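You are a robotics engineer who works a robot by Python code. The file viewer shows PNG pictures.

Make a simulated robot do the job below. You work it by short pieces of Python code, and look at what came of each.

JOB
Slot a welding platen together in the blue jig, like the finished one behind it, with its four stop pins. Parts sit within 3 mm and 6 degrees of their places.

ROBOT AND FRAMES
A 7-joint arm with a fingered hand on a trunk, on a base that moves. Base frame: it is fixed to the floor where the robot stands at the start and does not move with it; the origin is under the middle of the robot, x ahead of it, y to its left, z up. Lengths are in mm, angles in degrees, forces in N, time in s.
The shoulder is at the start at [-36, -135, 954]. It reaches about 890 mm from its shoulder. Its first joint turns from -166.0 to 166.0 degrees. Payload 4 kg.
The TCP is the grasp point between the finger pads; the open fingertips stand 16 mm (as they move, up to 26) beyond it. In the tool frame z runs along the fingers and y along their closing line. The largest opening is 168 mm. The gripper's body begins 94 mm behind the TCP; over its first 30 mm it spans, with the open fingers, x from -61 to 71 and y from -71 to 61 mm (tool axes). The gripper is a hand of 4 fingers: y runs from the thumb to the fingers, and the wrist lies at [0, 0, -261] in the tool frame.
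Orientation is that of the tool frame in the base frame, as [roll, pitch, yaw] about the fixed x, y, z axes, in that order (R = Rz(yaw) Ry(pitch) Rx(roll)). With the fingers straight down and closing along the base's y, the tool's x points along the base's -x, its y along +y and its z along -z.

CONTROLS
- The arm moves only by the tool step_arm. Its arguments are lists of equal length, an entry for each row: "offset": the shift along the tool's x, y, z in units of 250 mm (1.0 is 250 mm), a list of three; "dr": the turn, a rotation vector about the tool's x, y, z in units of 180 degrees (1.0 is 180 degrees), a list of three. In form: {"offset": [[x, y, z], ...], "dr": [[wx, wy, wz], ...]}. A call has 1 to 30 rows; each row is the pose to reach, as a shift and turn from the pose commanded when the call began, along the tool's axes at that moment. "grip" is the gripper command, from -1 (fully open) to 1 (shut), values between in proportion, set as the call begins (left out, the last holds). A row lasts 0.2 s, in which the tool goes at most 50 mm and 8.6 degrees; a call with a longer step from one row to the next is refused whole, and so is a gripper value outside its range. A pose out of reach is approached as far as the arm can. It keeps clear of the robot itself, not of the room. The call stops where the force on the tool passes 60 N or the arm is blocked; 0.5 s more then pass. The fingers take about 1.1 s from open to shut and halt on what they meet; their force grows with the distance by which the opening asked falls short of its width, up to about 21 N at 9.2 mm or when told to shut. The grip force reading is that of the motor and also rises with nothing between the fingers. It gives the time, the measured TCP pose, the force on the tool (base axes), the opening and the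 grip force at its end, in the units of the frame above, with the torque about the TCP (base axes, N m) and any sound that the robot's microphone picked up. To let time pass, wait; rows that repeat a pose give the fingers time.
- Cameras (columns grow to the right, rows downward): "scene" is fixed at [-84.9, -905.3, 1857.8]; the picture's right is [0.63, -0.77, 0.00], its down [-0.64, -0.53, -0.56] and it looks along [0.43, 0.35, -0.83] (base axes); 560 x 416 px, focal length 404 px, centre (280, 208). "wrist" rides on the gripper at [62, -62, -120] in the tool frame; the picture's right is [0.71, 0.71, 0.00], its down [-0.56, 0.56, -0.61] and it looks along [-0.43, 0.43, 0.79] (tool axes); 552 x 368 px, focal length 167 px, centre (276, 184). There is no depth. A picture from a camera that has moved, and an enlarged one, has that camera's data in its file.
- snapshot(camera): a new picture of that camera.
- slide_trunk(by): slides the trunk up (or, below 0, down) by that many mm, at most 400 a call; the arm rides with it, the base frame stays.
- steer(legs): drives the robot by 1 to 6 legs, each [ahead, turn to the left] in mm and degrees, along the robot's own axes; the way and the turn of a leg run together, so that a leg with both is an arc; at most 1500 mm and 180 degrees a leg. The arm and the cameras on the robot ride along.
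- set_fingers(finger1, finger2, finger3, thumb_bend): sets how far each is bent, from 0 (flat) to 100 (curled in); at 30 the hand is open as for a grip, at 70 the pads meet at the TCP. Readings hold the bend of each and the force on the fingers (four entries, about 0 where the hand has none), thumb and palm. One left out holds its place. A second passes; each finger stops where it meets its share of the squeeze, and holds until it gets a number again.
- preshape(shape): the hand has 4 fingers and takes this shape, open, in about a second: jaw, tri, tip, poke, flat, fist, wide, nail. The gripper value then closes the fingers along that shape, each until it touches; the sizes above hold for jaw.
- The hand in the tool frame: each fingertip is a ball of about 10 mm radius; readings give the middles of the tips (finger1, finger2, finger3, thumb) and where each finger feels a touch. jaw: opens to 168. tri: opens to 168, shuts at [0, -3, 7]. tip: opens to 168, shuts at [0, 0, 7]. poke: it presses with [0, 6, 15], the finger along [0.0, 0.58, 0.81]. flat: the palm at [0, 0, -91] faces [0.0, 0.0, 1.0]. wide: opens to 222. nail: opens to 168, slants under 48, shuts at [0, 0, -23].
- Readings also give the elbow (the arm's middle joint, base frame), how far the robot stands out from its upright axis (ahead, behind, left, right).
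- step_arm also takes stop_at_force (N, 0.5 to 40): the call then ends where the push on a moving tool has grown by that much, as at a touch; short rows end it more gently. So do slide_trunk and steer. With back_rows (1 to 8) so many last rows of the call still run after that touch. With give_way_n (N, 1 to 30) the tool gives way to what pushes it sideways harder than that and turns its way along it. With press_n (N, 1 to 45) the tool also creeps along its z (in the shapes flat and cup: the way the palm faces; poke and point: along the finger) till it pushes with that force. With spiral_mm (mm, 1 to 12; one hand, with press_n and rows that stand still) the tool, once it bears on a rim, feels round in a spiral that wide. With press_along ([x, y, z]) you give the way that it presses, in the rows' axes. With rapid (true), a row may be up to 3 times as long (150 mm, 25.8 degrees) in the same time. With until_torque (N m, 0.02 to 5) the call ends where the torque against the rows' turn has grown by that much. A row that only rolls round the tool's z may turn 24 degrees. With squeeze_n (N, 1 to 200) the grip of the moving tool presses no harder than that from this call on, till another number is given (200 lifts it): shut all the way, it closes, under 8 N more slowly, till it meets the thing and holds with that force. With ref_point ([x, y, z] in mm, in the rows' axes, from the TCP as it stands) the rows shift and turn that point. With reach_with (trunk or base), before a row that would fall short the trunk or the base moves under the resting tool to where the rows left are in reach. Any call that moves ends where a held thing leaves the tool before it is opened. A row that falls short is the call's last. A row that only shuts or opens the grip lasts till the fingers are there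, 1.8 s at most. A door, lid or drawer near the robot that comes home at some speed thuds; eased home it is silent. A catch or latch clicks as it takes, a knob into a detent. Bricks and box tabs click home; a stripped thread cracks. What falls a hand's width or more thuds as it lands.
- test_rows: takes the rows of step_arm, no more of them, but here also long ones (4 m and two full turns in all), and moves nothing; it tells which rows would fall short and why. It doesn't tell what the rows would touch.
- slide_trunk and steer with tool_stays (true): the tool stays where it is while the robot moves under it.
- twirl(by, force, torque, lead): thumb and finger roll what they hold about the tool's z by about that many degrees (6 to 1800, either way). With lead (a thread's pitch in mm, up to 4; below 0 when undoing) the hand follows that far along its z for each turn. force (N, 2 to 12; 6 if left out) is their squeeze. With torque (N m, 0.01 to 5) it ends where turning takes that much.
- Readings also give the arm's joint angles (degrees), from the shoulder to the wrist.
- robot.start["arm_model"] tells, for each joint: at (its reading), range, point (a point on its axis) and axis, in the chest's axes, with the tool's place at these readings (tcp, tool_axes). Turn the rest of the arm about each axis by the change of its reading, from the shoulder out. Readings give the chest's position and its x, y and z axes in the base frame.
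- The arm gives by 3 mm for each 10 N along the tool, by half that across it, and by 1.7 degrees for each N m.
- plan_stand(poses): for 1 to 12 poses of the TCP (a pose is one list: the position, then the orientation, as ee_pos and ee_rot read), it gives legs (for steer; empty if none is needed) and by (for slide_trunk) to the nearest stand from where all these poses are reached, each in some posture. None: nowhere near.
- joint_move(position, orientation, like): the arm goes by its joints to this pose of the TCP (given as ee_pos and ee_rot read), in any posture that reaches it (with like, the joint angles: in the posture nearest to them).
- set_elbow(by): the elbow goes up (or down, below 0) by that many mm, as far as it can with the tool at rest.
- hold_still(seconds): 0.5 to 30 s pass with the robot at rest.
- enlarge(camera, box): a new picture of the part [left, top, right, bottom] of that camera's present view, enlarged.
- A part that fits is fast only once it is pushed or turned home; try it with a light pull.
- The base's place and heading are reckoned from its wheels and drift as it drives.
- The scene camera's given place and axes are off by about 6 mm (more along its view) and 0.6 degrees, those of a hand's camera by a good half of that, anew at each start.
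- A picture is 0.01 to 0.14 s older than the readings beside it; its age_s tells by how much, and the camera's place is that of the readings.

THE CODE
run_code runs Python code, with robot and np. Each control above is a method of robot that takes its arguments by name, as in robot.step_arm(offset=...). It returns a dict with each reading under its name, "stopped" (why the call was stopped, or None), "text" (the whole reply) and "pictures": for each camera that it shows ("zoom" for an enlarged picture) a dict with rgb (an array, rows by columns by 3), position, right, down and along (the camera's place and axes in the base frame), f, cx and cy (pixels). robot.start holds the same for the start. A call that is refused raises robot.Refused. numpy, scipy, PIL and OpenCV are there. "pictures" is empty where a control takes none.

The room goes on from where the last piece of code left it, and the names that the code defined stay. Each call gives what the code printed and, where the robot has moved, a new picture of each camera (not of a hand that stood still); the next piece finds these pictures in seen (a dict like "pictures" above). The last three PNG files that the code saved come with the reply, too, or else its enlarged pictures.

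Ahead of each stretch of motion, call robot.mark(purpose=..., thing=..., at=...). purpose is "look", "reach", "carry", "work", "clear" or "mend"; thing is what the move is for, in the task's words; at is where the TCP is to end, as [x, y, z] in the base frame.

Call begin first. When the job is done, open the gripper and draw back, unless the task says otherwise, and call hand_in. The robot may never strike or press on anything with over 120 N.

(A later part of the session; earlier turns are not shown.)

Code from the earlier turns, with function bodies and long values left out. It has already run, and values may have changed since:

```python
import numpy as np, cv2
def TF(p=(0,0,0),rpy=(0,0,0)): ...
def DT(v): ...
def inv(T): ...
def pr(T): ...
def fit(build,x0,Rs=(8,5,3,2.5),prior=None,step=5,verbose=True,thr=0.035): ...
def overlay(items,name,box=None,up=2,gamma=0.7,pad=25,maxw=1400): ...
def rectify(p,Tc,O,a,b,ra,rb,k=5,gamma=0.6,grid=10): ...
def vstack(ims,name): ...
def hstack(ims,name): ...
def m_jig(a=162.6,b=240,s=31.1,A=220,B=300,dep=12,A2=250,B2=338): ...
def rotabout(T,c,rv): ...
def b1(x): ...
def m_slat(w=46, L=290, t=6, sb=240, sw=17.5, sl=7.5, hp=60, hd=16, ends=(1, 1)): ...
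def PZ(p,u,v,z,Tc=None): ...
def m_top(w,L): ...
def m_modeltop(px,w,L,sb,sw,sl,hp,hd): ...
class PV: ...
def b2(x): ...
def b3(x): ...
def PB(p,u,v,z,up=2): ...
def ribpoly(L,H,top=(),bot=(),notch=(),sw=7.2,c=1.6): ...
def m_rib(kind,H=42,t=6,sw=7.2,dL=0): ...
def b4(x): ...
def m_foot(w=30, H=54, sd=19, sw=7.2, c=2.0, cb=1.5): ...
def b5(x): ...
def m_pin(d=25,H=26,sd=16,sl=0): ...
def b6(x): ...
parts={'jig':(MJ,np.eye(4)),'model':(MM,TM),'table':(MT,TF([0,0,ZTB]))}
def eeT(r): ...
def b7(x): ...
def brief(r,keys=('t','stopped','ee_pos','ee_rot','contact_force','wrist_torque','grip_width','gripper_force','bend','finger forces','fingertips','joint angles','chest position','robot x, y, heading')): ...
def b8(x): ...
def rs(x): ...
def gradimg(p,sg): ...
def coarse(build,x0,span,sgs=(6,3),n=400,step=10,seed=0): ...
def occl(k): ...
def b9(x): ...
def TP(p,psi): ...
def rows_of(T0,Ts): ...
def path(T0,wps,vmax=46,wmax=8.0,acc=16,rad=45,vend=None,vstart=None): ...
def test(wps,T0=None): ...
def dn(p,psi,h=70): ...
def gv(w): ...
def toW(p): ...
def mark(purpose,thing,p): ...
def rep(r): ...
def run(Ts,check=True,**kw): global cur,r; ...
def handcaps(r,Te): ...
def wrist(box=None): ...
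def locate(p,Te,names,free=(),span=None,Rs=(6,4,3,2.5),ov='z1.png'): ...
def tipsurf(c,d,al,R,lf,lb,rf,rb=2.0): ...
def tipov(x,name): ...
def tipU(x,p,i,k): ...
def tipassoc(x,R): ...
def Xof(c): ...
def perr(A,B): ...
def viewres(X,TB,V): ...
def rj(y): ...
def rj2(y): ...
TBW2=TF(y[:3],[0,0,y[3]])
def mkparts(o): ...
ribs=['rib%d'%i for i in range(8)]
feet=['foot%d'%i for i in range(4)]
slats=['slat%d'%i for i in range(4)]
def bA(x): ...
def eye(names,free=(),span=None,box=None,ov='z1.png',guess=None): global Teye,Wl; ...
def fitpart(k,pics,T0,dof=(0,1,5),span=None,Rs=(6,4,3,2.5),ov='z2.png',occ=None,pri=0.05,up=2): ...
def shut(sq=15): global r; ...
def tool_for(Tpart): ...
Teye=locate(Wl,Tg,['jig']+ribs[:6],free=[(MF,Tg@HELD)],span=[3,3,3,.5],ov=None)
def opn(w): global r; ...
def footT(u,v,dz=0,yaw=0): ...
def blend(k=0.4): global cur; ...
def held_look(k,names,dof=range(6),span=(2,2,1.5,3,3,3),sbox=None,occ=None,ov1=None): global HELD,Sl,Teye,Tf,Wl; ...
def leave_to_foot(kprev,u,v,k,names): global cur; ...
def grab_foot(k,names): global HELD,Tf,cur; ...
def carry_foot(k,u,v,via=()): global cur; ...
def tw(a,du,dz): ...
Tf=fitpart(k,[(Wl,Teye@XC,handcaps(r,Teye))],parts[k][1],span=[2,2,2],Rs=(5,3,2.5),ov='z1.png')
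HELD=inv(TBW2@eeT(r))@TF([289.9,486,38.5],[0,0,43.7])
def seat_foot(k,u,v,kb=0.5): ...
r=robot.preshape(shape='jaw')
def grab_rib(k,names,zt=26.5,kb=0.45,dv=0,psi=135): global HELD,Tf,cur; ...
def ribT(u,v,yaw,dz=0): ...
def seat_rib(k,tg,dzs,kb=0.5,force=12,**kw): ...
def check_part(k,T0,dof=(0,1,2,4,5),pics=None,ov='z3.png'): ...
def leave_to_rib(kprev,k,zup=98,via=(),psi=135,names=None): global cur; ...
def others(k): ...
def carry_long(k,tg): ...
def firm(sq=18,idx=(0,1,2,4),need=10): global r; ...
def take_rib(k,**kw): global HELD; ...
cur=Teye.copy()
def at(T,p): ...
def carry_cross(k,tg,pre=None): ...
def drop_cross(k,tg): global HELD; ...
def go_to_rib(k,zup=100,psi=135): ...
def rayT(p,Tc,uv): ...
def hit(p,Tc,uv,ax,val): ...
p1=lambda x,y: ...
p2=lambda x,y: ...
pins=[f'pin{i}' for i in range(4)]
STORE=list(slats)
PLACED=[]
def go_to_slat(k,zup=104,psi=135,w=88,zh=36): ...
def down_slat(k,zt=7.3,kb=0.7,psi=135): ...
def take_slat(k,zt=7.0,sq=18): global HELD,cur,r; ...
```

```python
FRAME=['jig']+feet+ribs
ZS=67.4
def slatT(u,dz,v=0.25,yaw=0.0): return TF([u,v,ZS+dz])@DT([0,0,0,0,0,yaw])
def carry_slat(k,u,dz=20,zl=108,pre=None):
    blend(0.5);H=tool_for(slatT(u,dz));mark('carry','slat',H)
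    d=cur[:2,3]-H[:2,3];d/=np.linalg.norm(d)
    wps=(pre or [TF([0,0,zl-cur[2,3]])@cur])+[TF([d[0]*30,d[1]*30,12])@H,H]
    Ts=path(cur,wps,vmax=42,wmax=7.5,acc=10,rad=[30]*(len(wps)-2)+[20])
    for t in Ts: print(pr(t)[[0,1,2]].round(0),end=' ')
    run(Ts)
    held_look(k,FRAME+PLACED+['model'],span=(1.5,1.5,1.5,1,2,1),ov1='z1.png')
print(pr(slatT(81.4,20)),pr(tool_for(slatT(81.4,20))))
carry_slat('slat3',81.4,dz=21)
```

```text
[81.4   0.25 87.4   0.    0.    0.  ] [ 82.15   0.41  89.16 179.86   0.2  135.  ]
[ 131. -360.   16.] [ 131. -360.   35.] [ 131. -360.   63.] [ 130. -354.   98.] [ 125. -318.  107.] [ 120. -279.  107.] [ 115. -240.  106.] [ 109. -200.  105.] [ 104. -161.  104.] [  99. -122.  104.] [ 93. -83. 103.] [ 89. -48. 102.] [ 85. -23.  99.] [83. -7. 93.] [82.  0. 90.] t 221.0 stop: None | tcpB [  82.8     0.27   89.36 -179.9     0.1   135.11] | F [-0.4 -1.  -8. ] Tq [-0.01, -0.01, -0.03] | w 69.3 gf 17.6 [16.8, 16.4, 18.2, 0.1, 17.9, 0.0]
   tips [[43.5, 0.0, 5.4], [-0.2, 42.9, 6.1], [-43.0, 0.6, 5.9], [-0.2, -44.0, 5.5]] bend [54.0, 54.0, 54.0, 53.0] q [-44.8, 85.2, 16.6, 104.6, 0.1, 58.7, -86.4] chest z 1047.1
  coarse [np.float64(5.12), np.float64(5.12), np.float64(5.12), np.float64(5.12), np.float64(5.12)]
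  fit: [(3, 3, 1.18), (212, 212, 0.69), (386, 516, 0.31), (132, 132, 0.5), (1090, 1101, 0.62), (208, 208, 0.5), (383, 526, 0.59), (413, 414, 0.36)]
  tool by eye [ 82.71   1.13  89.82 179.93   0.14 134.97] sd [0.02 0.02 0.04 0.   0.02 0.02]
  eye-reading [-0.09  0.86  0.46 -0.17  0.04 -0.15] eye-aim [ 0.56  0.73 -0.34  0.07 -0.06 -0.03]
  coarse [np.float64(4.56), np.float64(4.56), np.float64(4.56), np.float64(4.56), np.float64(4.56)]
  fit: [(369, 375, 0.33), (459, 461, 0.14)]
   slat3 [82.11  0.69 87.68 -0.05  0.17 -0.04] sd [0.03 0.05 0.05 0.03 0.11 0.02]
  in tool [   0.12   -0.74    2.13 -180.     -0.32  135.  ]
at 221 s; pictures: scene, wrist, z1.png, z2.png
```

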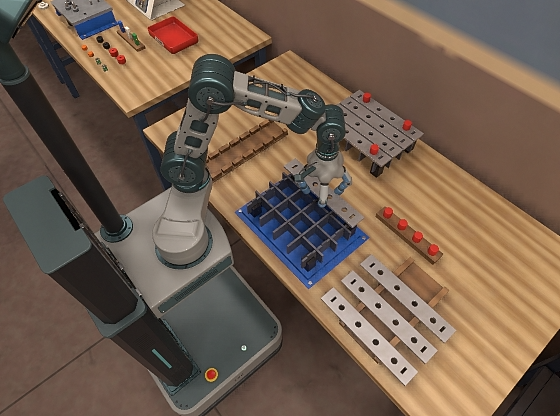

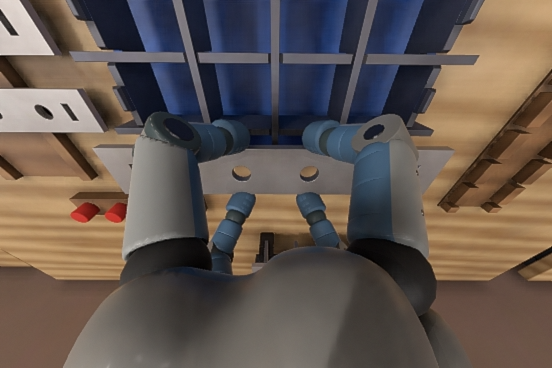

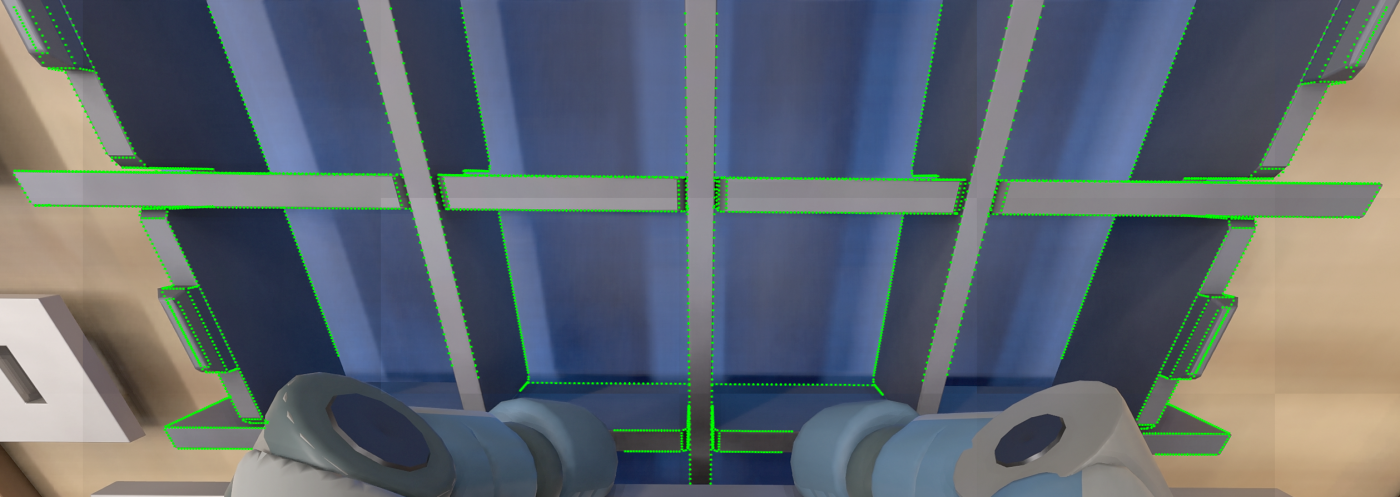

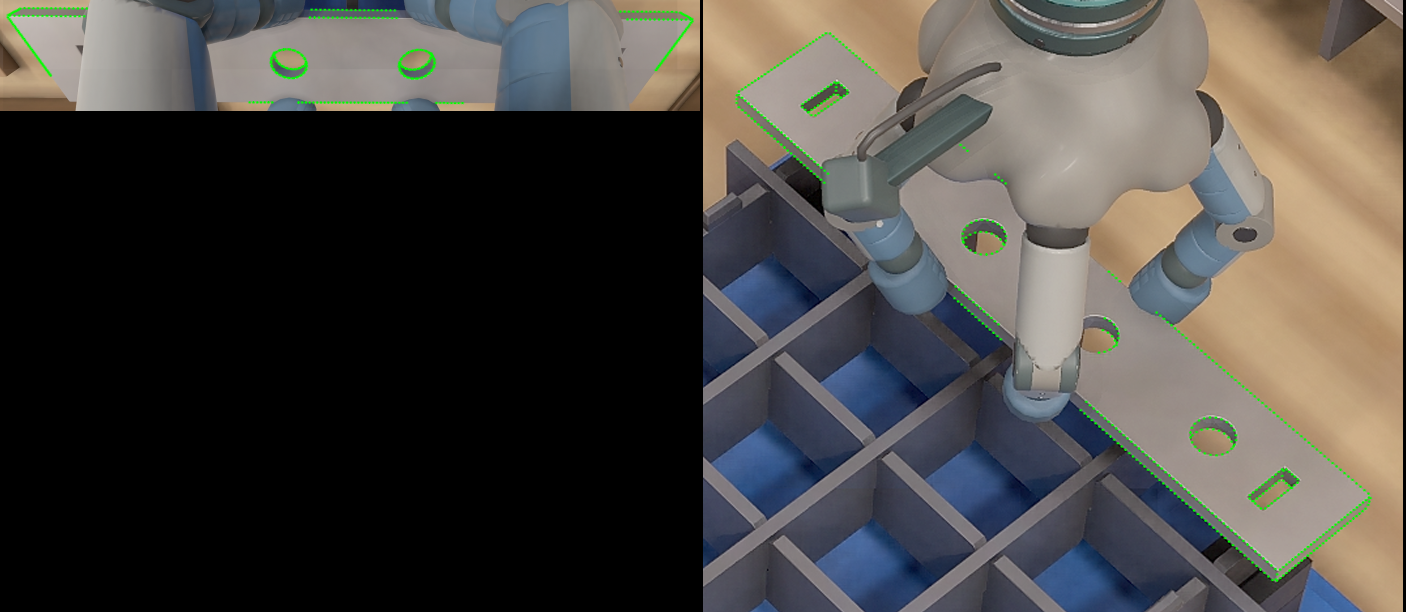

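```python
def seat_slat(k,u,v,dzs,kb=0.7,force=6,yaw=0.05):
    global cur
    blend(kb);G=tool_for(slatT(u,dzs[-1],v,yaw));mark('carry','slat',G)
    run([tool_for(slatT(u,dz,v,yaw)) for dz in dzs],stop_at_force=force)
    held_look(k,FRAME+PLACED+['model'],span=(1,1,1,.5,1,.5),ov1=None)
    if r['stopped']: cur=Teye.copy()
    print('slat off target',pr(Tf)-[u,v,ZS,0,0,yaw])
seat_slat('slat3',81.55,0.55,(17,13,9.5,7.3,6.2))
```

```text
t 222.5 stop: None | tcpB [  80.11   -0.01   76.16 -179.9     0.    135.11] | F [ 0.6  0.6 -7.5] Tq [-0.01, 0.01, 0.0] | w 69.3 gf 17.8 [17.8, 17.8, 18.3, 0.0, 18.1, 0.1]
   tips [[43.5, 0.0, 5.4], [-0.2, 42.9, 6.1], [-43.0, 0.6, 5.9], [-0.2, -44.0, 5.5]] bend [54.0, 54.0, 54.0, 53.0] q [-44.9, 85.4, 17.8, 105.8, 0.1, 56.3, -86.5] chest z 1047.1
  coarse [np.float64(5.23), np.float64(5.23), np.float64(5.23), np.float64(5.23), np.float64(5.23)]
  fit: [(1, 11, 1.39), (196, 196, 0.69), (396, 515, 0.28), (118, 118, 0.47), (1081, 1106, 0.81), (190, 190, 0.52), (386, 520, 0.59), (418, 419, 0.33)]
  tool by eye [ 81.85   1.5   76.17 179.94  -0.01 135.05] sd [0.02 0.02 0.04 0.   0.02 0.02]
  eye-reading [ 1.74  1.51  0.01 -0.16 -0.01 -0.06] eye-aim [-0.3   0.51  0.43  0.16 -0.24 -0.  ]
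  coarse [np.float64(4.69), np.float64(4.69), np.float64(4.69), np.float64(4.69), np.float64(4.69)]
  fit: [(370, 375, 0.37), (456, 456, 0.12)]
   slat3 [81.18  1.02 74.05  0.1   0.14  0.07] sd [0.03 0.06 0.05 0.03 0.12 0.02]
  in tool [   0.13   -0.81    2.12 -179.95   -0.17  134.98]
slat off target [-0.37  0.47  6.65  0.1   0.14  0.02]
at 223 s; pictures: scene, wrist, z2.png
```

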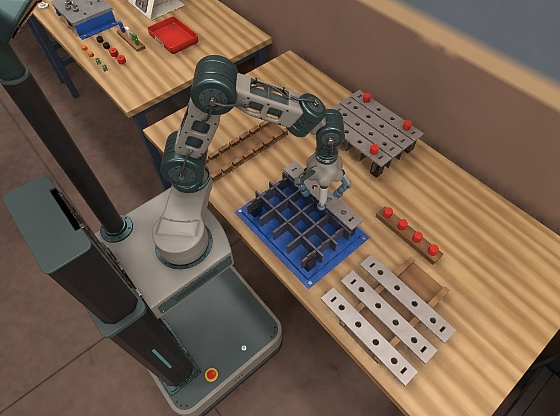

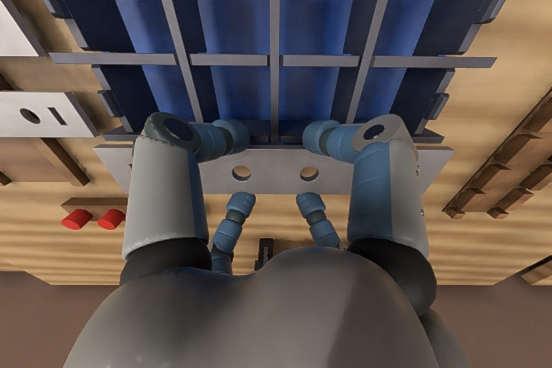

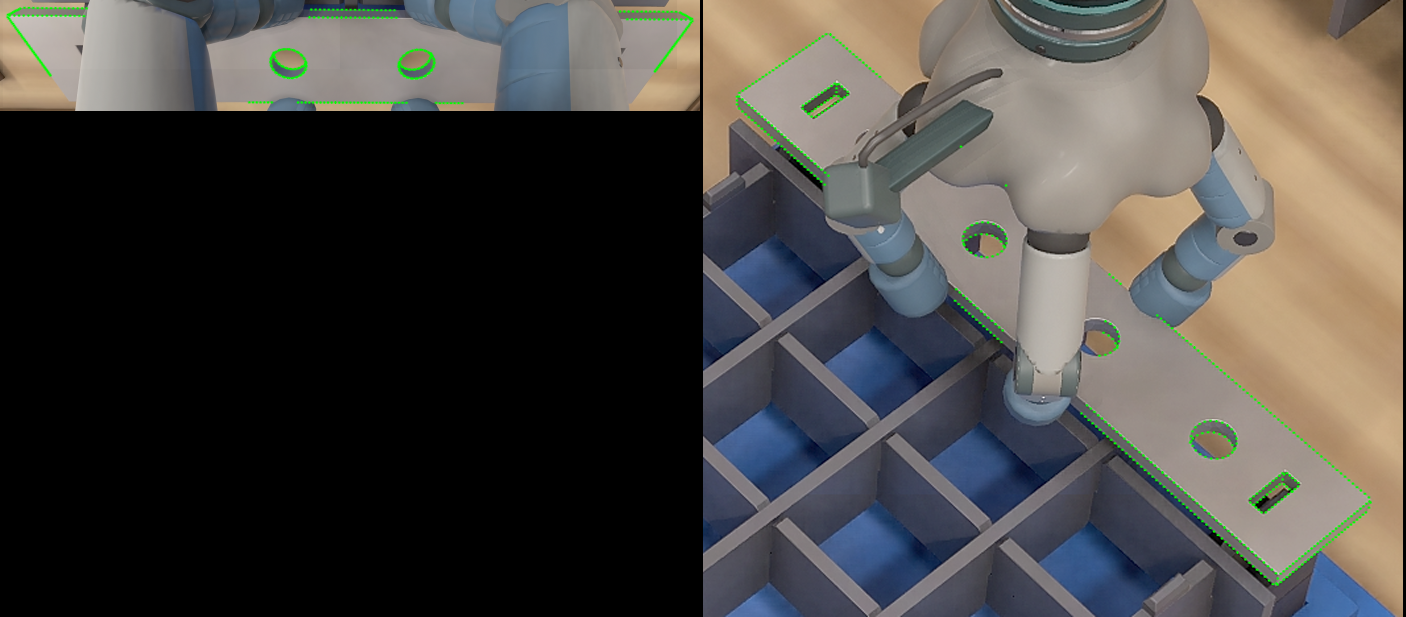

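```python
def drop_slat(k,u,v,w=88):
    global HELD
    mark('clear','slat',cur);opn(w);print(r['text'].split('\n')[-2:],r.get('sound'))
    HELD=inv(TBW2@eeT(r))@slatT(u,0,v)
    held_look(k,FRAME+PLACED+['model'],span=(1.5,1.5,5,1.5,3,.7))
    print('slat off target',pr(Tf)-[u,v,ZS,0,0,0])
drop_slat('slat3',81.55,0.55)
```

```text
t 223.5 stop: None | tcpB [ 80.11  -0.01  76.06 180.     0.1  135.11] | F [ 0.1 -0.4 -0.9] Tq [-0.01, 0.0, -0.02] | w 88.3 gf 0.1 [0.1, 0.1, 0.0, 0.1, 0.1, 0.1]
   tips [[54.0, 0.7, 7.0], [0.1, 54.4, 7.2], [-53.8, -0.3, 6.4], [0.6, -53.0, 5.7]] bend [49.0, 49.0, 49.0, 49.0] q [-44.9, 85.3, 17.9, 105.8, 0.1, 56.3, -86.5] chest z 1047.1
['chest axes: [[0.982, -0.1891, 0.0], [0.1891, 0.982, -0.0001], [0.0, 0.0001, 1.0]]', 'stops so far: 2'] None
  coarse [np.float64(5.27), np.float64(5.27), np.float64(5.27), np.float64(5.27), np.float64(5.27)]
  fit: [(18, 21, 0.66), (182, 184, 0.72), (342, 461, 0.26), (116, 116, 0.55), (1078, 1106, 0.74), (176, 176, 0.53), (339, 480, 0.63), (373, 388, 0.29)]
  tool by eye [ 82.06   1.4   76.15 179.91   0.04 135.04] sd [0.02 0.02 0.04 0.   0.02 0.02]
  eye-reading [ 1.95  1.41  0.09 -0.09 -0.06 -0.08] eye-aim [-0.09  0.41  0.42  0.14 -0.19 -0.02]
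  coarse [np.float64(4.83), np.float64(4.83), np.float64(4.83), np.float64(4.83), np.float64(4.83)]
  fit: [(347, 355, 0.32), (455, 464, 0.22)]
   slat3 [81.95  0.25 67.8   0.16  0.05  0.01] sd [0.04 0.06 0.06 0.03 0.12 0.02]
  in tool [  -0.73   -0.9     8.35 -179.88   -0.14  135.02]
slat off target [ 0.4  -0.3   0.4   0.16  0.05  0.01]
at 224 s; pictures: scene, wrist, z2.png
```

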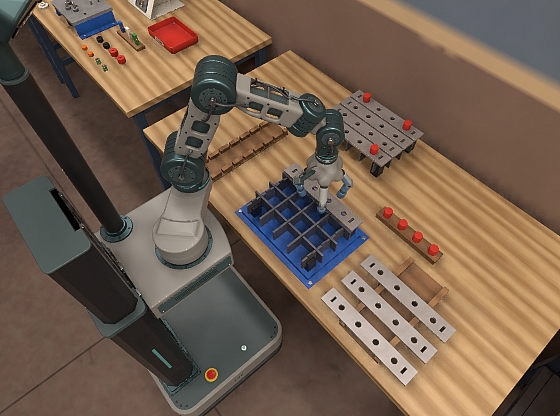

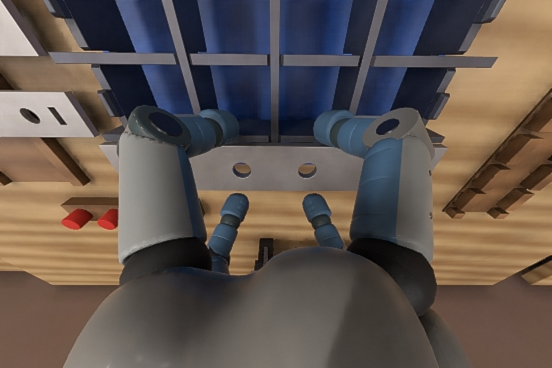

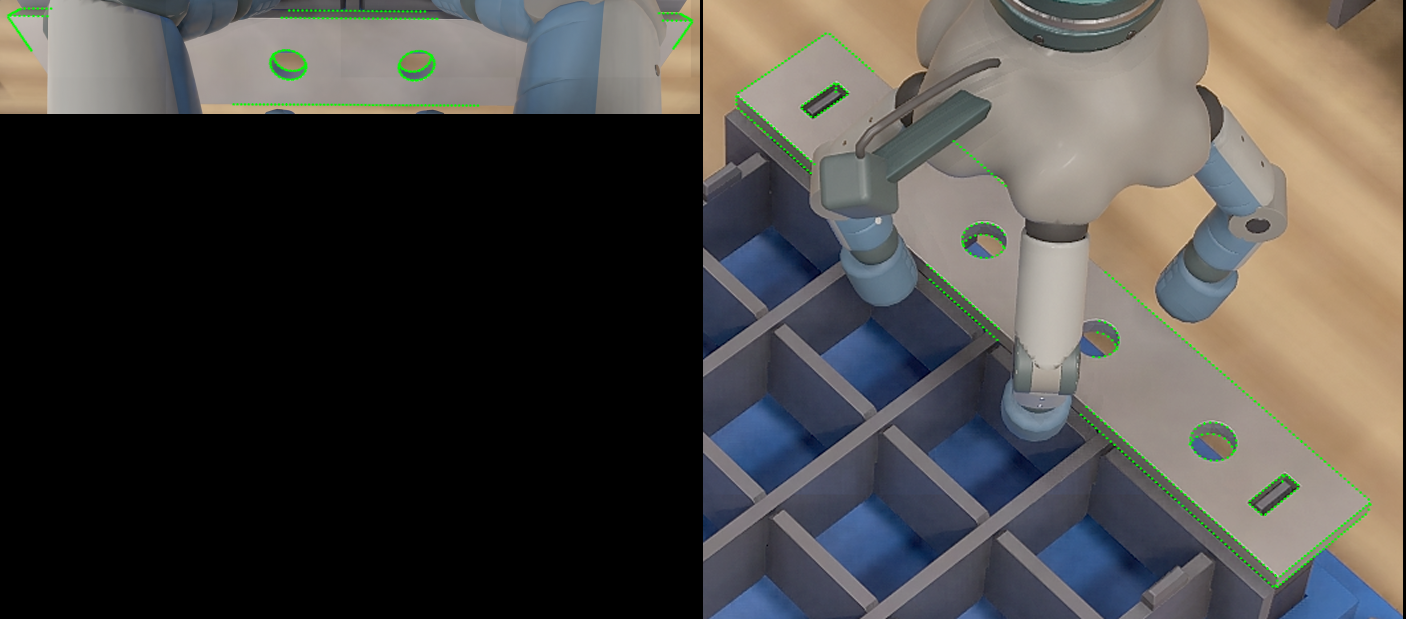

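```python
PLACED.append('slat3');ZS=67.7
blend(0.5)
go_to_slat('slat2',zup=102)
```

```text
[ 82.   1.  88. 135.] [ 81.  -9. 108. 135.] [ 78. -47. 106. 135.] [ 75. -91. 102. 135.] [  72. -135.   98.  135.] [  68. -179.   94.  135.] [  65. -223.   90.  135.] [  61. -267.   86.  135.] [  58. -311.   82.  135.] [  55. -343.   65.  135.] [  54. -355.   45.  135.] [  54. -360.   36.  135.] t 226.4 stop: None | tcpB [  51.71 -361.92   36.16 -179.9     0.    135.21] | F [0.  0.  0.1] Tq [-0.02, 0.01, 0.02] | w 88.2 gf 0.2 [0.0, 0.1, 0.1, 0.0, 0.0, 0.1]
   tips [[54.0, 0.7, 7.0], [0.1, 54.4, 7.2], [-53.8, -0.3, 6.4], [0.6, -53.0, 5.7]] bend [49.0, 49.0, 49.0, 49.0] q [7.1, 58.3, 53.3, 55.5, 0.0, 71.2, -111.4] chest z 1046.9
  coarse [np.float64(5.27), np.float64(5.27), np.float64(5.27), np.float64(5.27), np.float64(5.27)]
  fit: [(872, 901, 0.63), (283, 295, 0.27)]
  tool by eye [  53.34 -361.56   35.53  179.91    0.04  135.01] sd [0.04 0.04 0.05 0.01 0.03 0.03]
  eye-reading [ 1.63  0.35 -0.62 -0.19  0.04 -0.2 ] eye-aim [-0.75 -1.71 -0.47 -0.09  0.04  0.01]
at 226 s; pictures: scene, wrist, z1.png
```

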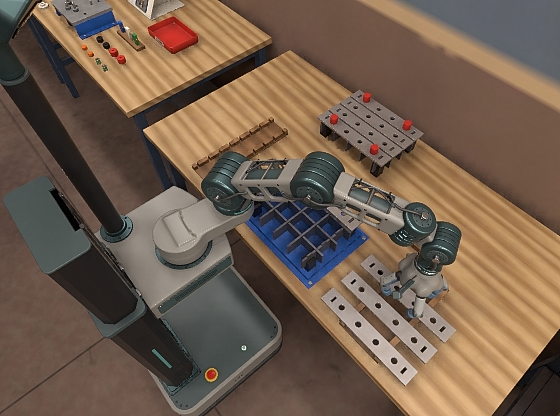

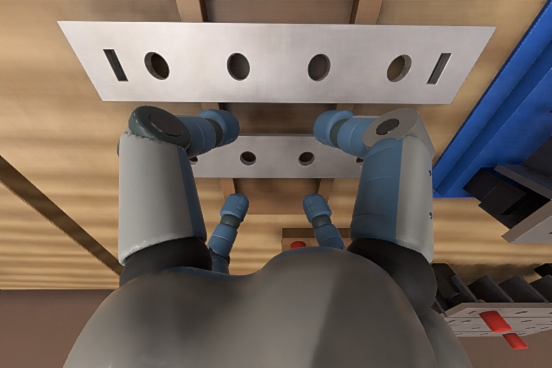

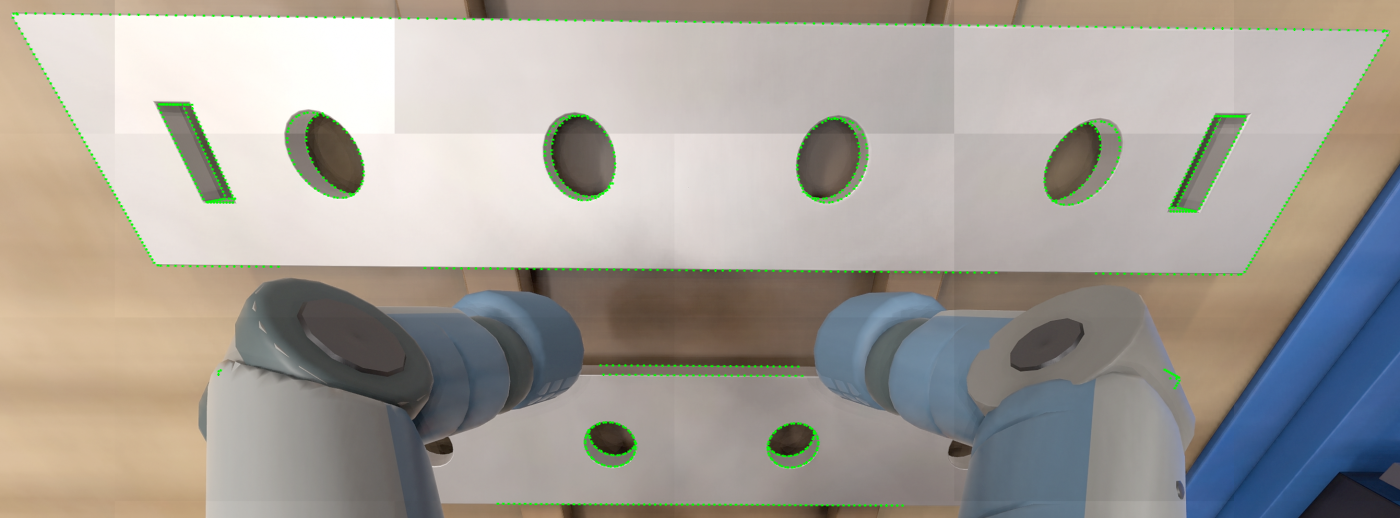

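```python
def take_slat(k,zlo=5.5,zhi=8.6,sq=18):
    global HELD,cur,r
    T=parts[k][1];d=T[:3,3]-Teye[:3,3]
    assert np.abs(d[:2]).max()<2.2 and zlo<Teye[2,3]<zhi,(d,Teye[2,3])
    shut(sq);firm()
    HELD=inv(TBW2@eeT(r))@T
    print(r['fingertips'],r['finger forces'],r.get('touch'))
    STORE.remove(k)
    held_look(k,STORE or ['jig']+pins,span=(2,2,1.5,1,2,1))
    print('ball centre below top',np.mean(np.array(r['fingertips'])[:,2])-HELD[2,3])
down_slat('slat2',zt=7.4,kb=0.65)
take_slat('slat2')
```

```text
t 227.4 stop: None | tcpB [  53.51 -360.07    8.06  180.      0.1   135.11] | F [ 0.4 -0.   0.6] Tq [-0.04, 0.01, 0.0] | w 88.2 gf 0.0 [0.1, 0.0, 0.1, 0.0, 0.0, 0.0]
   tips [[54.0, 0.7, 7.0], [0.1, 54.4, 7.2], [-53.8, -0.3, 6.4], [0.6, -53.0, 5.7]] bend [49.0, 49.0, 49.0, 49.0] q [6.5, 58.8, 55.6, 56.8, 0.0, 67.5, -111.3] chest z 1046.9
  coarse [np.float64(5.38), np.float64(5.38), np.float64(5.38), np.float64(5.38), np.float64(5.38)]
  fit: [(811, 868, 0.66), (364, 368, 0.34)]
  tool by eye [  54.84 -360.3     8.23 -179.96    0.07  134.96] sd [0.02 0.02 0.04 0.01 0.02 0.02]
  eye-reading [ 1.33 -0.23  0.18  0.04 -0.03 -0.15] eye-aim [ 0.75 -0.44  0.83  0.04  0.07 -0.04]
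offset [-0.75  0.44 -4.42]
t 229.1 stop: None | tcpB [  55.27 -359.66    7.76  180.      0.2   135.11] | F [-0.4 -0.8 -0.5] Tq [0.01, -0.02, -0.02] | w 69.2 gf 17.8 [15.9, 16.6, 16.9, 0.0, 17.9, 0.1]
   tips [[42.4, -0.5, 6.4], [-0.4, 43.9, 6.6], [-43.4, 0.0, 6.9], [-0.2, -42.3, 5.7]] bend [54.0, 54.0, 54.0, 53.0] q [6.5, 59.0, 55.6, 56.9, -0.1, 67.4, -111.2] chest z 1046.8
   touch [[37.2, 4.8, 6.2], [5.3, 39.7, 6.9], [-39.0, -4.3, 7.1], [-3.6, -38.6, 6.0]]
[[42.4, -0.5, 6.4], [-0.4, 43.9, 6.6], [-43.4, 0.0, 6.9], [-0.2, -42.3, 5.7]] [15.9, 16.6, 16.9, 0.0, 17.9, 0.1] [[37.2, 4.8, 6.2], [5.3, 39.7, 6.9], [-39.0, -4.3, 7.1], [-3.6, -38.6, 6.0]]
  coarse [np.float64(5.46), np.float64(5.46), np.float64(5.46), np.float64(5.46), np.float64(5.46)]
  fit: [(835, 902, 0.65)]
  tool by eye [  54.61 -360.56    7.61  179.93    0.19  134.89] sd [0.03 0.03 0.13 0.01 0.07 0.07]
  eye-reading [-0.66 -0.9  -0.14 -0.07 -0.01 -0.22] eye-aim [ 0.52 -0.7   0.21 -0.07  0.19 -0.11]
  coarse [np.float64(4.54), np.float64(4.54), np.float64(4.54), np.float64(4.54), np.float64(4.54)]
  fit: [(376, 391, 0.34), (493, 513, 0.16)]
   slat2 [  54.09 -359.92    3.96    0.02    0.07   -0.03] sd [0.03 0.05 0.04 0.03 0.11 0.02]
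  in tool [   0.83    0.08    3.65 -179.9    -0.25  134.93]
ball centre below top 2.7453023183036356
at 229 s; pictures: scene, wrist, z1.png, z2.png
```

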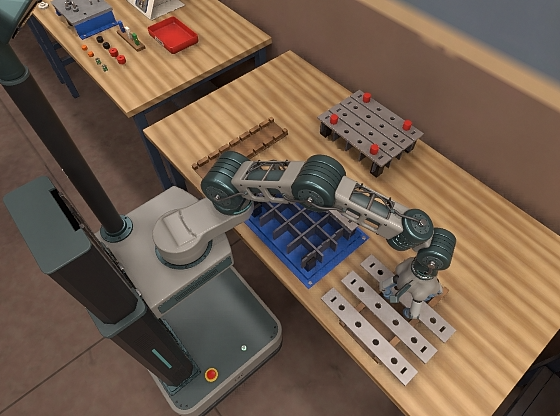

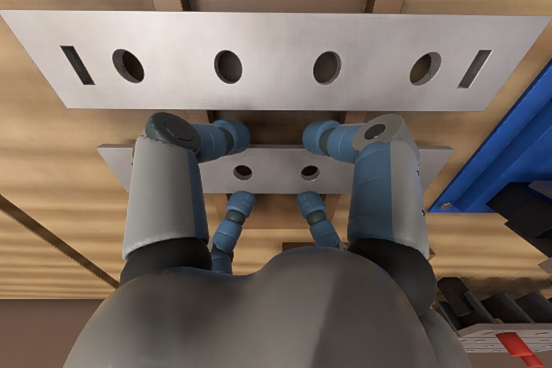

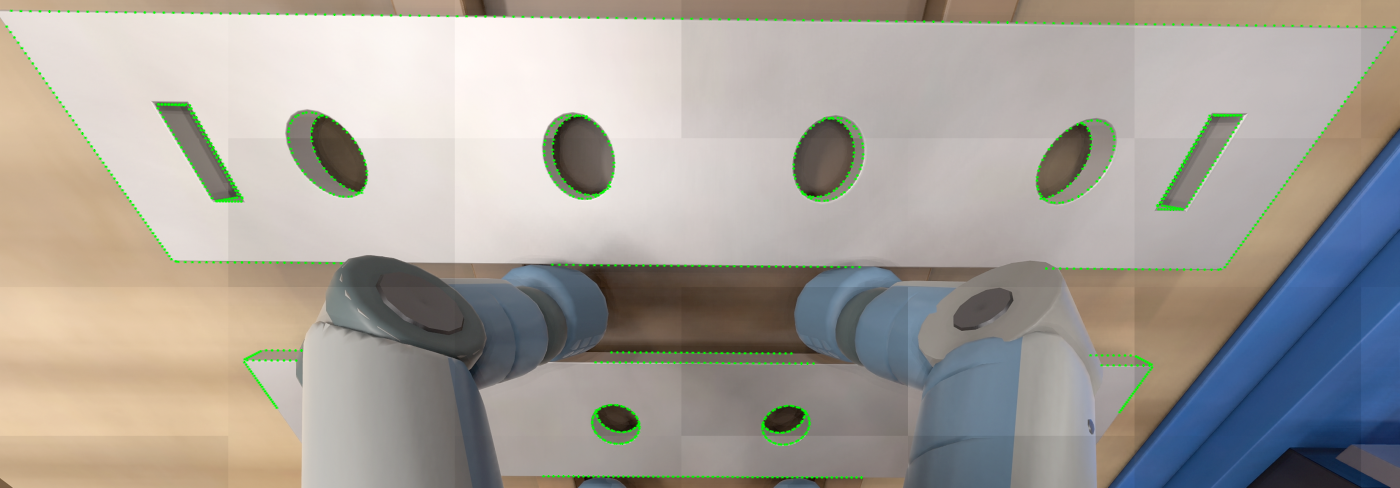

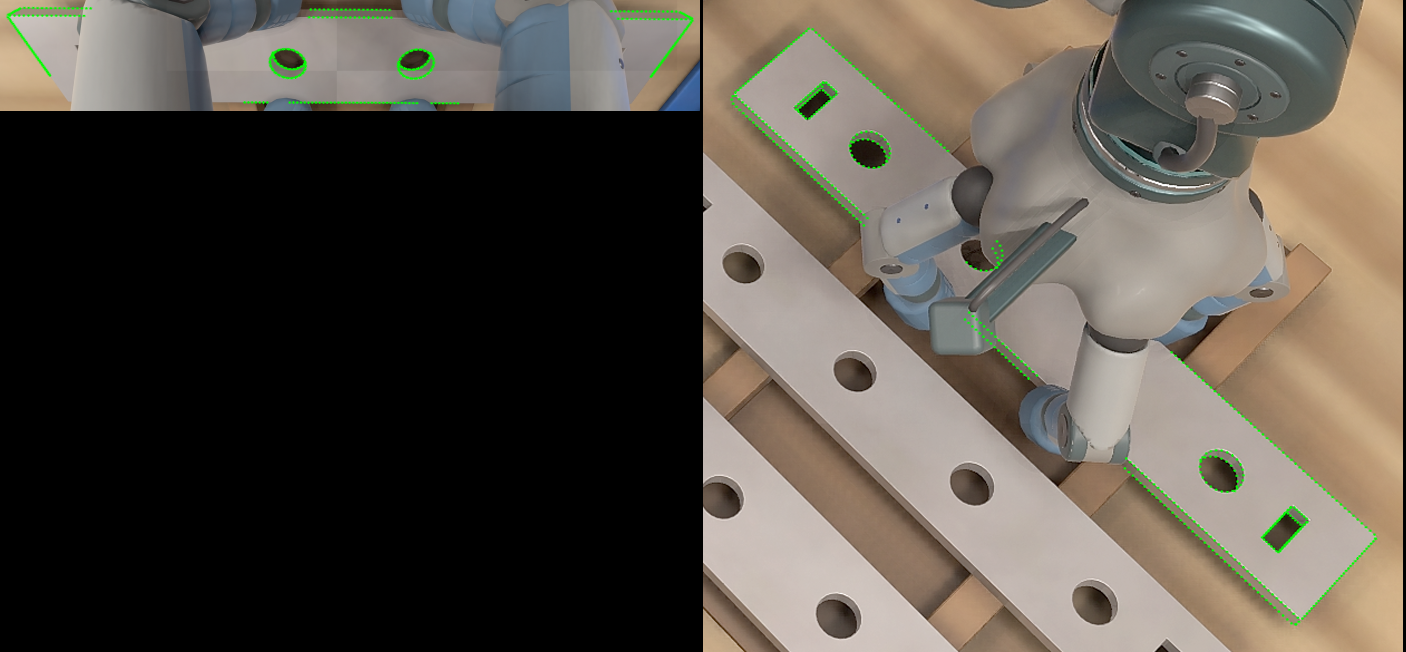

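```python
carry_slat('slat2',-26.55,dz=21,zl=112)
```

```text
[  54. -360.   18.] [  54. -360.   37.] [  54. -360.   66.] [  53. -355.  102.] [  45. -319.  111.] [  36. -280.  110.] [  28. -241.  109.] [  19. -202.  108.] [  10. -162.  107.] [   1. -123.  107.] [ -7. -84. 106.] [-15. -50. 105.] [-21. -24. 101.] [-24.  -8.  95.] [-26.  -0.  92.] t 232.5 stop: None | tcpB [ -26.76   -1.7    94.36 -179.9     0.2   135.11] | F [ 0.6 -0.8 -8. ] Tq [0.02, 0.0, -0.02] | w 69.1 gf 17.9 [16.4, 17.0, 17.9, 0.0, 18.2, 0.2]
   tips [[42.4, -0.5, 6.4], [-0.4, 43.9, 6.6], [-43.4, 0.0, 6.9], [-0.6, -41.6, 6.4]] bend [54.0, 54.0, 54.0, 53.0] q [-44.8, 99.2, 2.3, 122.7, 0.1, 54.9, -100.4] chest z 1048.4
  coarse [np.float64(5.23), np.float64(5.23), np.float64(5.23), np.float64(5.23), np.float64(5.23)]
  fit: [(613, 633, 0.46), (325, 326, 0.38), (313, 332, 0.64), (404, 435, 0.65), (197, 198, 0.28), (216, 345, 1.43), (159, 159, 0.74), (4, 4, 0.37), (191, 194, 0.52), (272, 340, 1.48), (163, 163, 0.46), (181, 181, 0.31)]
  tool by eye [ -25.91   -1.13   94.07 -179.92    0.25  134.9 ] sd [0.03 0.03 0.03 0.01 0.02 0.02]
  eye-reading [ 0.84  0.57 -0.28 -0.02  0.05 -0.21] eye-aim [ 0.12 -0.75  1.72  0.18 -0.   -0.03]
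  coarse [np.float64(4.76), np.float64(4.76), np.float64(4.76), np.float64(4.76), np.float64(4.47)]
  fit: [(379, 393, 0.34), (454, 456, 0.14)]
   slat2 [-26.3   -0.7   90.09  -0.11   0.37   0.02] sd [0.03 0.05 0.04 0.02 0.11 0.02]
  in tool [   0.59    0.04    3.98 -179.88   -0.49  134.88]
at 233 s; pictures: scene, wrist, z1.png, z2.png
```

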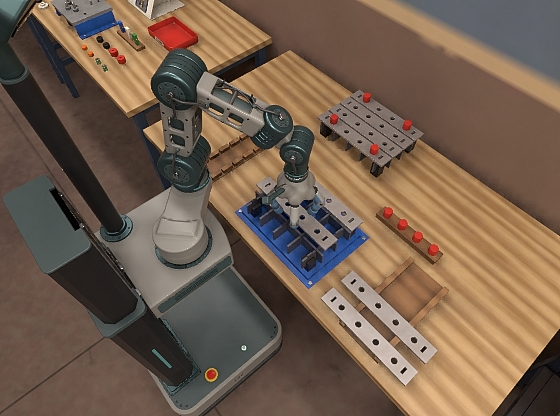

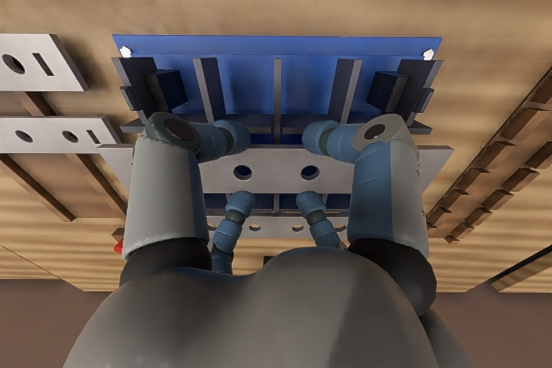

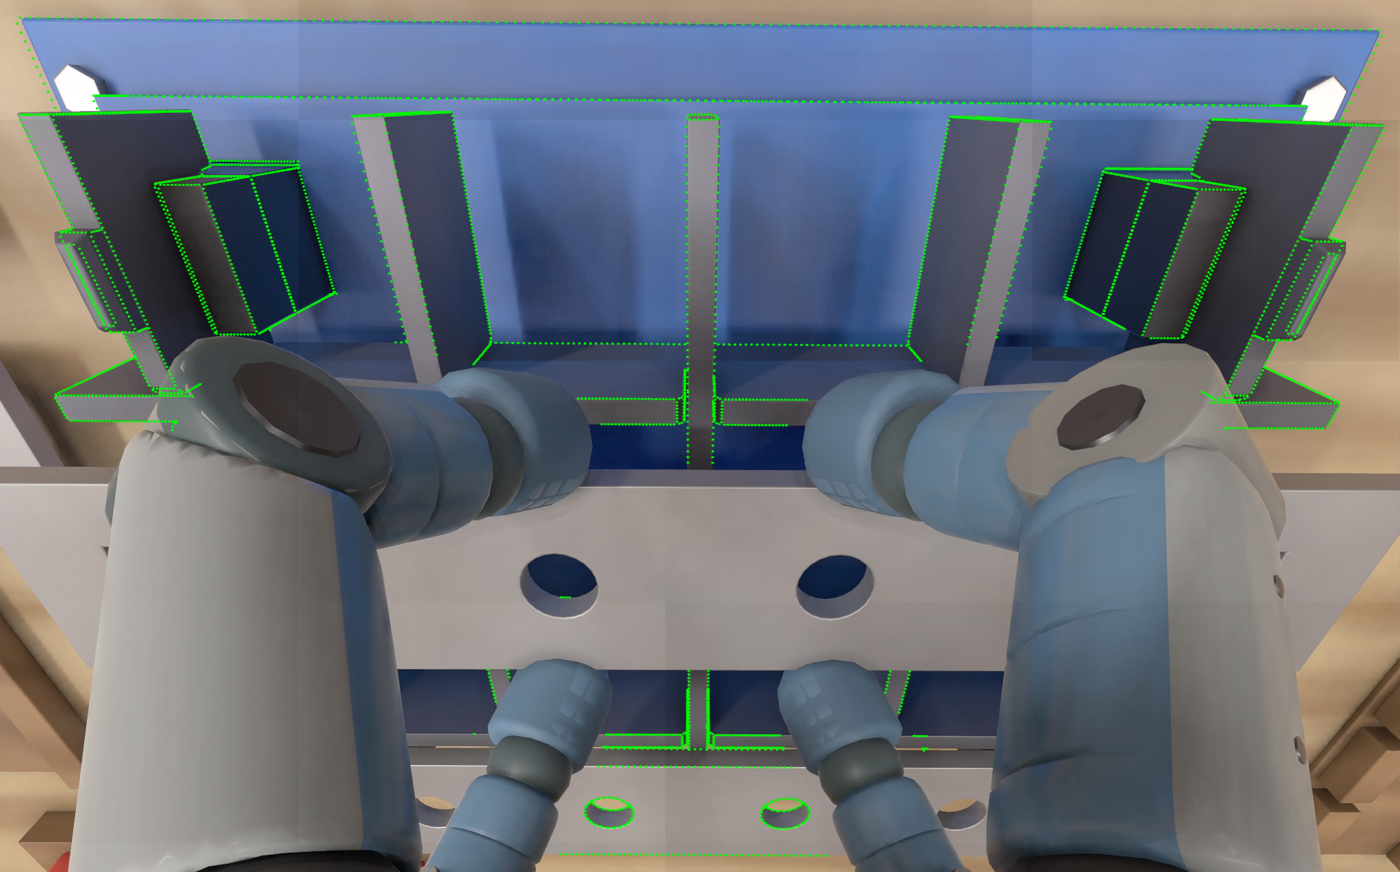

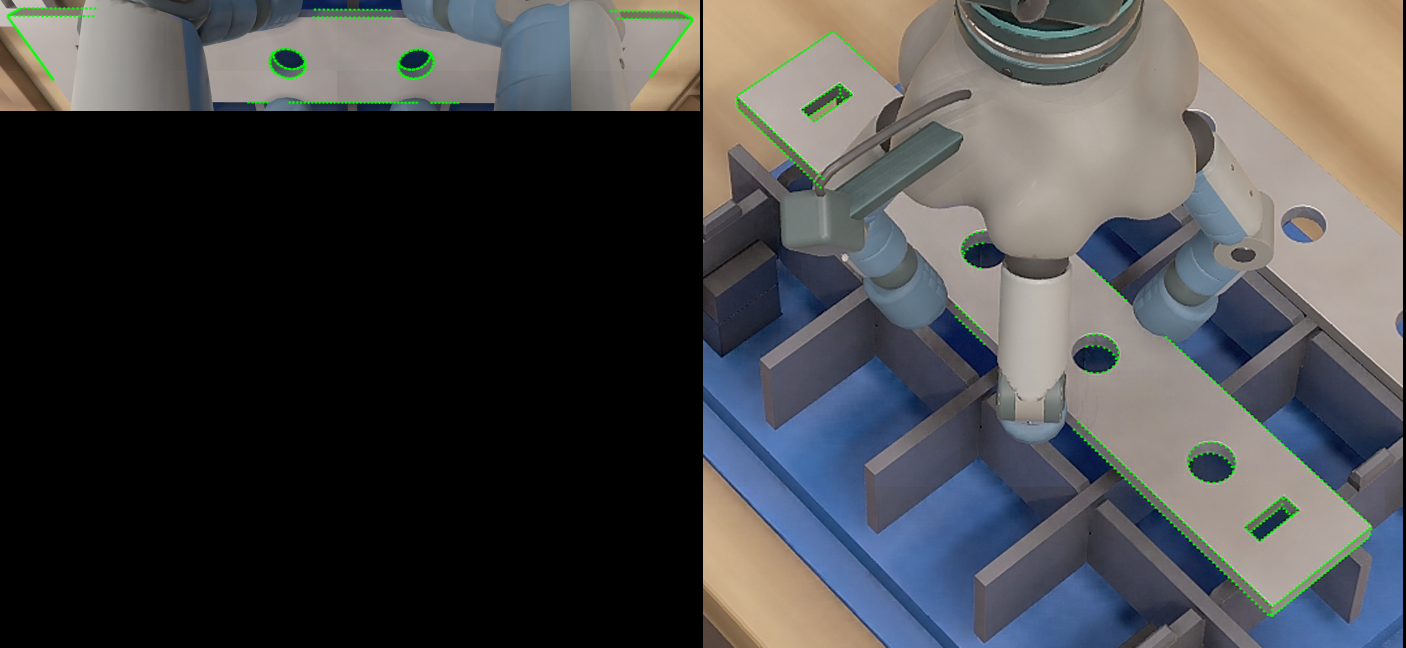

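```python
seat_slat('slat2',-26.5,0.25,(18,13.5,9.5,6.8,5.2,4.4),kb=0.7)
```

```text
t 235.0 stop: None | tcpB [-27.33   0.94  75.86 179.5    0.5  135.11] | F [ 0.9 -2.5 -7.2] Tq [0.07, 0.03, -0.03] | w 68.7 gf 17.8 [18.4, 17.7, 17.5, 0.1, 17.4, 0.0]
   tips [[42.4, -0.5, 6.4], [-0.4, 43.9, 6.6], [-43.4, 0.0, 6.9], [0.4, -42.3, 5.6]] bend [54.0, 54.0, 54.0, 54.0] q [-44.8, 99.9, 3.8, 125.0, -0.9, 50.8, -100.4] chest z 1048.4
  coarse [np.float64(5.32), np.float64(5.32), np.float64(5.32), np.float64(5.32), np.float64(5.32)]
  fit: [(621, 643, 0.89), (326, 329, 0.47), (315, 324, 0.73), (418, 435, 0.84), (197, 199, 0.34), (288, 390, 1.0), (171, 173, 0.57), (181, 186, 0.54), (268, 386, 1.09), (209, 209, 0.3), (180, 186, 0.29)]
  tool by eye [-26.2    0.35  75.93 179.49   0.54 134.99] sd [0.02 0.02 0.02 0.01 0.02 0.02]
  eye-reading [ 1.13 -0.59  0.08 -0.01  0.04 -0.12] eye-aim [-0.06  0.54 -0.15 -0.25  0.1   0.06]
  coarse [np.float64(4.85), np.float64(4.85), np.float64(4.85), np.float64(4.85), np.float64(4.85)]
  fit: [(374, 386, 0.34), (446, 447, 0.11)]
   slat2 [-26.64   0.7   71.89   0.37  -0.49   0.09] sd [0.03 0.05 0.04 0.02 0.12 0.02]
  in tool [   0.6    -0.1     4.04 -179.62   -0.25  134.9 ]
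slat off target [-0.14  0.45  4.19  0.37 -0.49  0.04]
at 235 s; pictures: scene, wrist, z2.png
```

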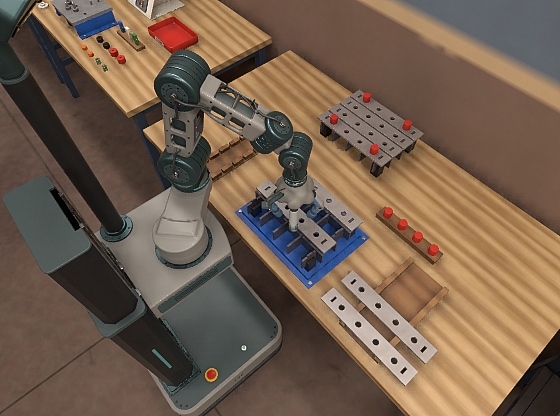

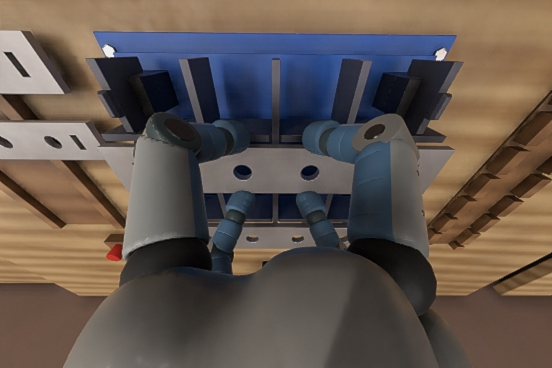

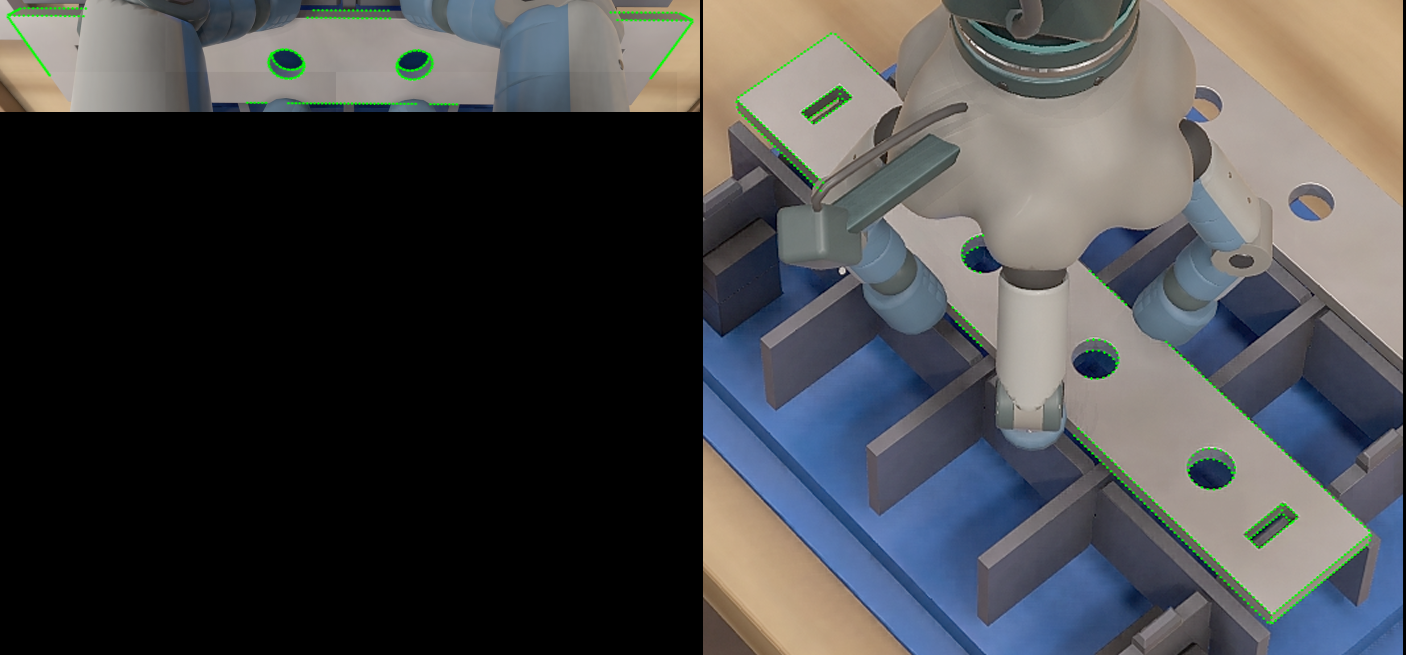

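```python
drop_slat('slat2',-26.5,0.25)
```

```text
t 236.2 stop: None | tcpB [-26.35   1.73  74.76 179.6    0.5  135.11] | F [ 0.4 -0.2  0.6] Tq [0.01, 0.0, 0.03] | w 88.8 gf 0.0 [0.1, 0.0, 0.1, 0.0, 0.0, 0.0]
   tips [[53.6, 0.0, 6.9], [0.1, 54.0, 6.8], [-53.7, 0.1, 6.4], [-0.3, -54.2, 6.5]] bend [49.0, 49.0, 49.0, 49.0] q [-44.8, 99.9, 3.8, 125.1, -0.9, 50.6, -100.3] chest z 1048.4
['chest axes: [[0.982, -0.1891, 0.0], [0.1891, 0.982, -0.0001], [0.0, 0.0001, 1.0]]', 'stops so far: 2'] None
  coarse [np.float64(5.43), np.float64(5.43), np.float64(5.43), np.float64(5.43), np.float64(5.43)]
  fit: [(609, 632, 0.79), (243, 243, 0.6), (241, 243, 0.93), (393, 397, 0.64), (179, 181, 0.48), (244, 337, 0.99), (175, 176, 0.58), (13, 15, 1.49), (180, 187, 0.59), (250, 333, 1.31), (255, 256, 0.31), (191, 204, 0.36)]
  tool by eye [-26.74   1.04  75.35 179.5    0.6  134.98] sd [0.02 0.02 0.02 0.01 0.02 0.02]
  eye-reading [-0.39 -0.69  0.59 -0.1   0.1  -0.13] eye-aim [-0.6   1.22 -0.73 -0.24  0.16  0.05]
  coarse [np.float64(5.23), np.float64(5.23), np.float64(5.23), np.float64(5.23), np.float64(5.23)]
  fit: [(361, 361, 0.34), (455, 456, 0.12)]
   slat2 [-26.21   0.62  67.83   0.07   0.05  -0.07] sd [0.04 0.05 0.06 0.03 0.11 0.02]
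  in tool [  -0.59    0.01    7.53 -179.86   -0.82  135.05]
slat off target [ 0.29  0.37  0.13  0.07  0.05 -0.07]
at 236 s; pictures: scene, wrist, z2.png
```

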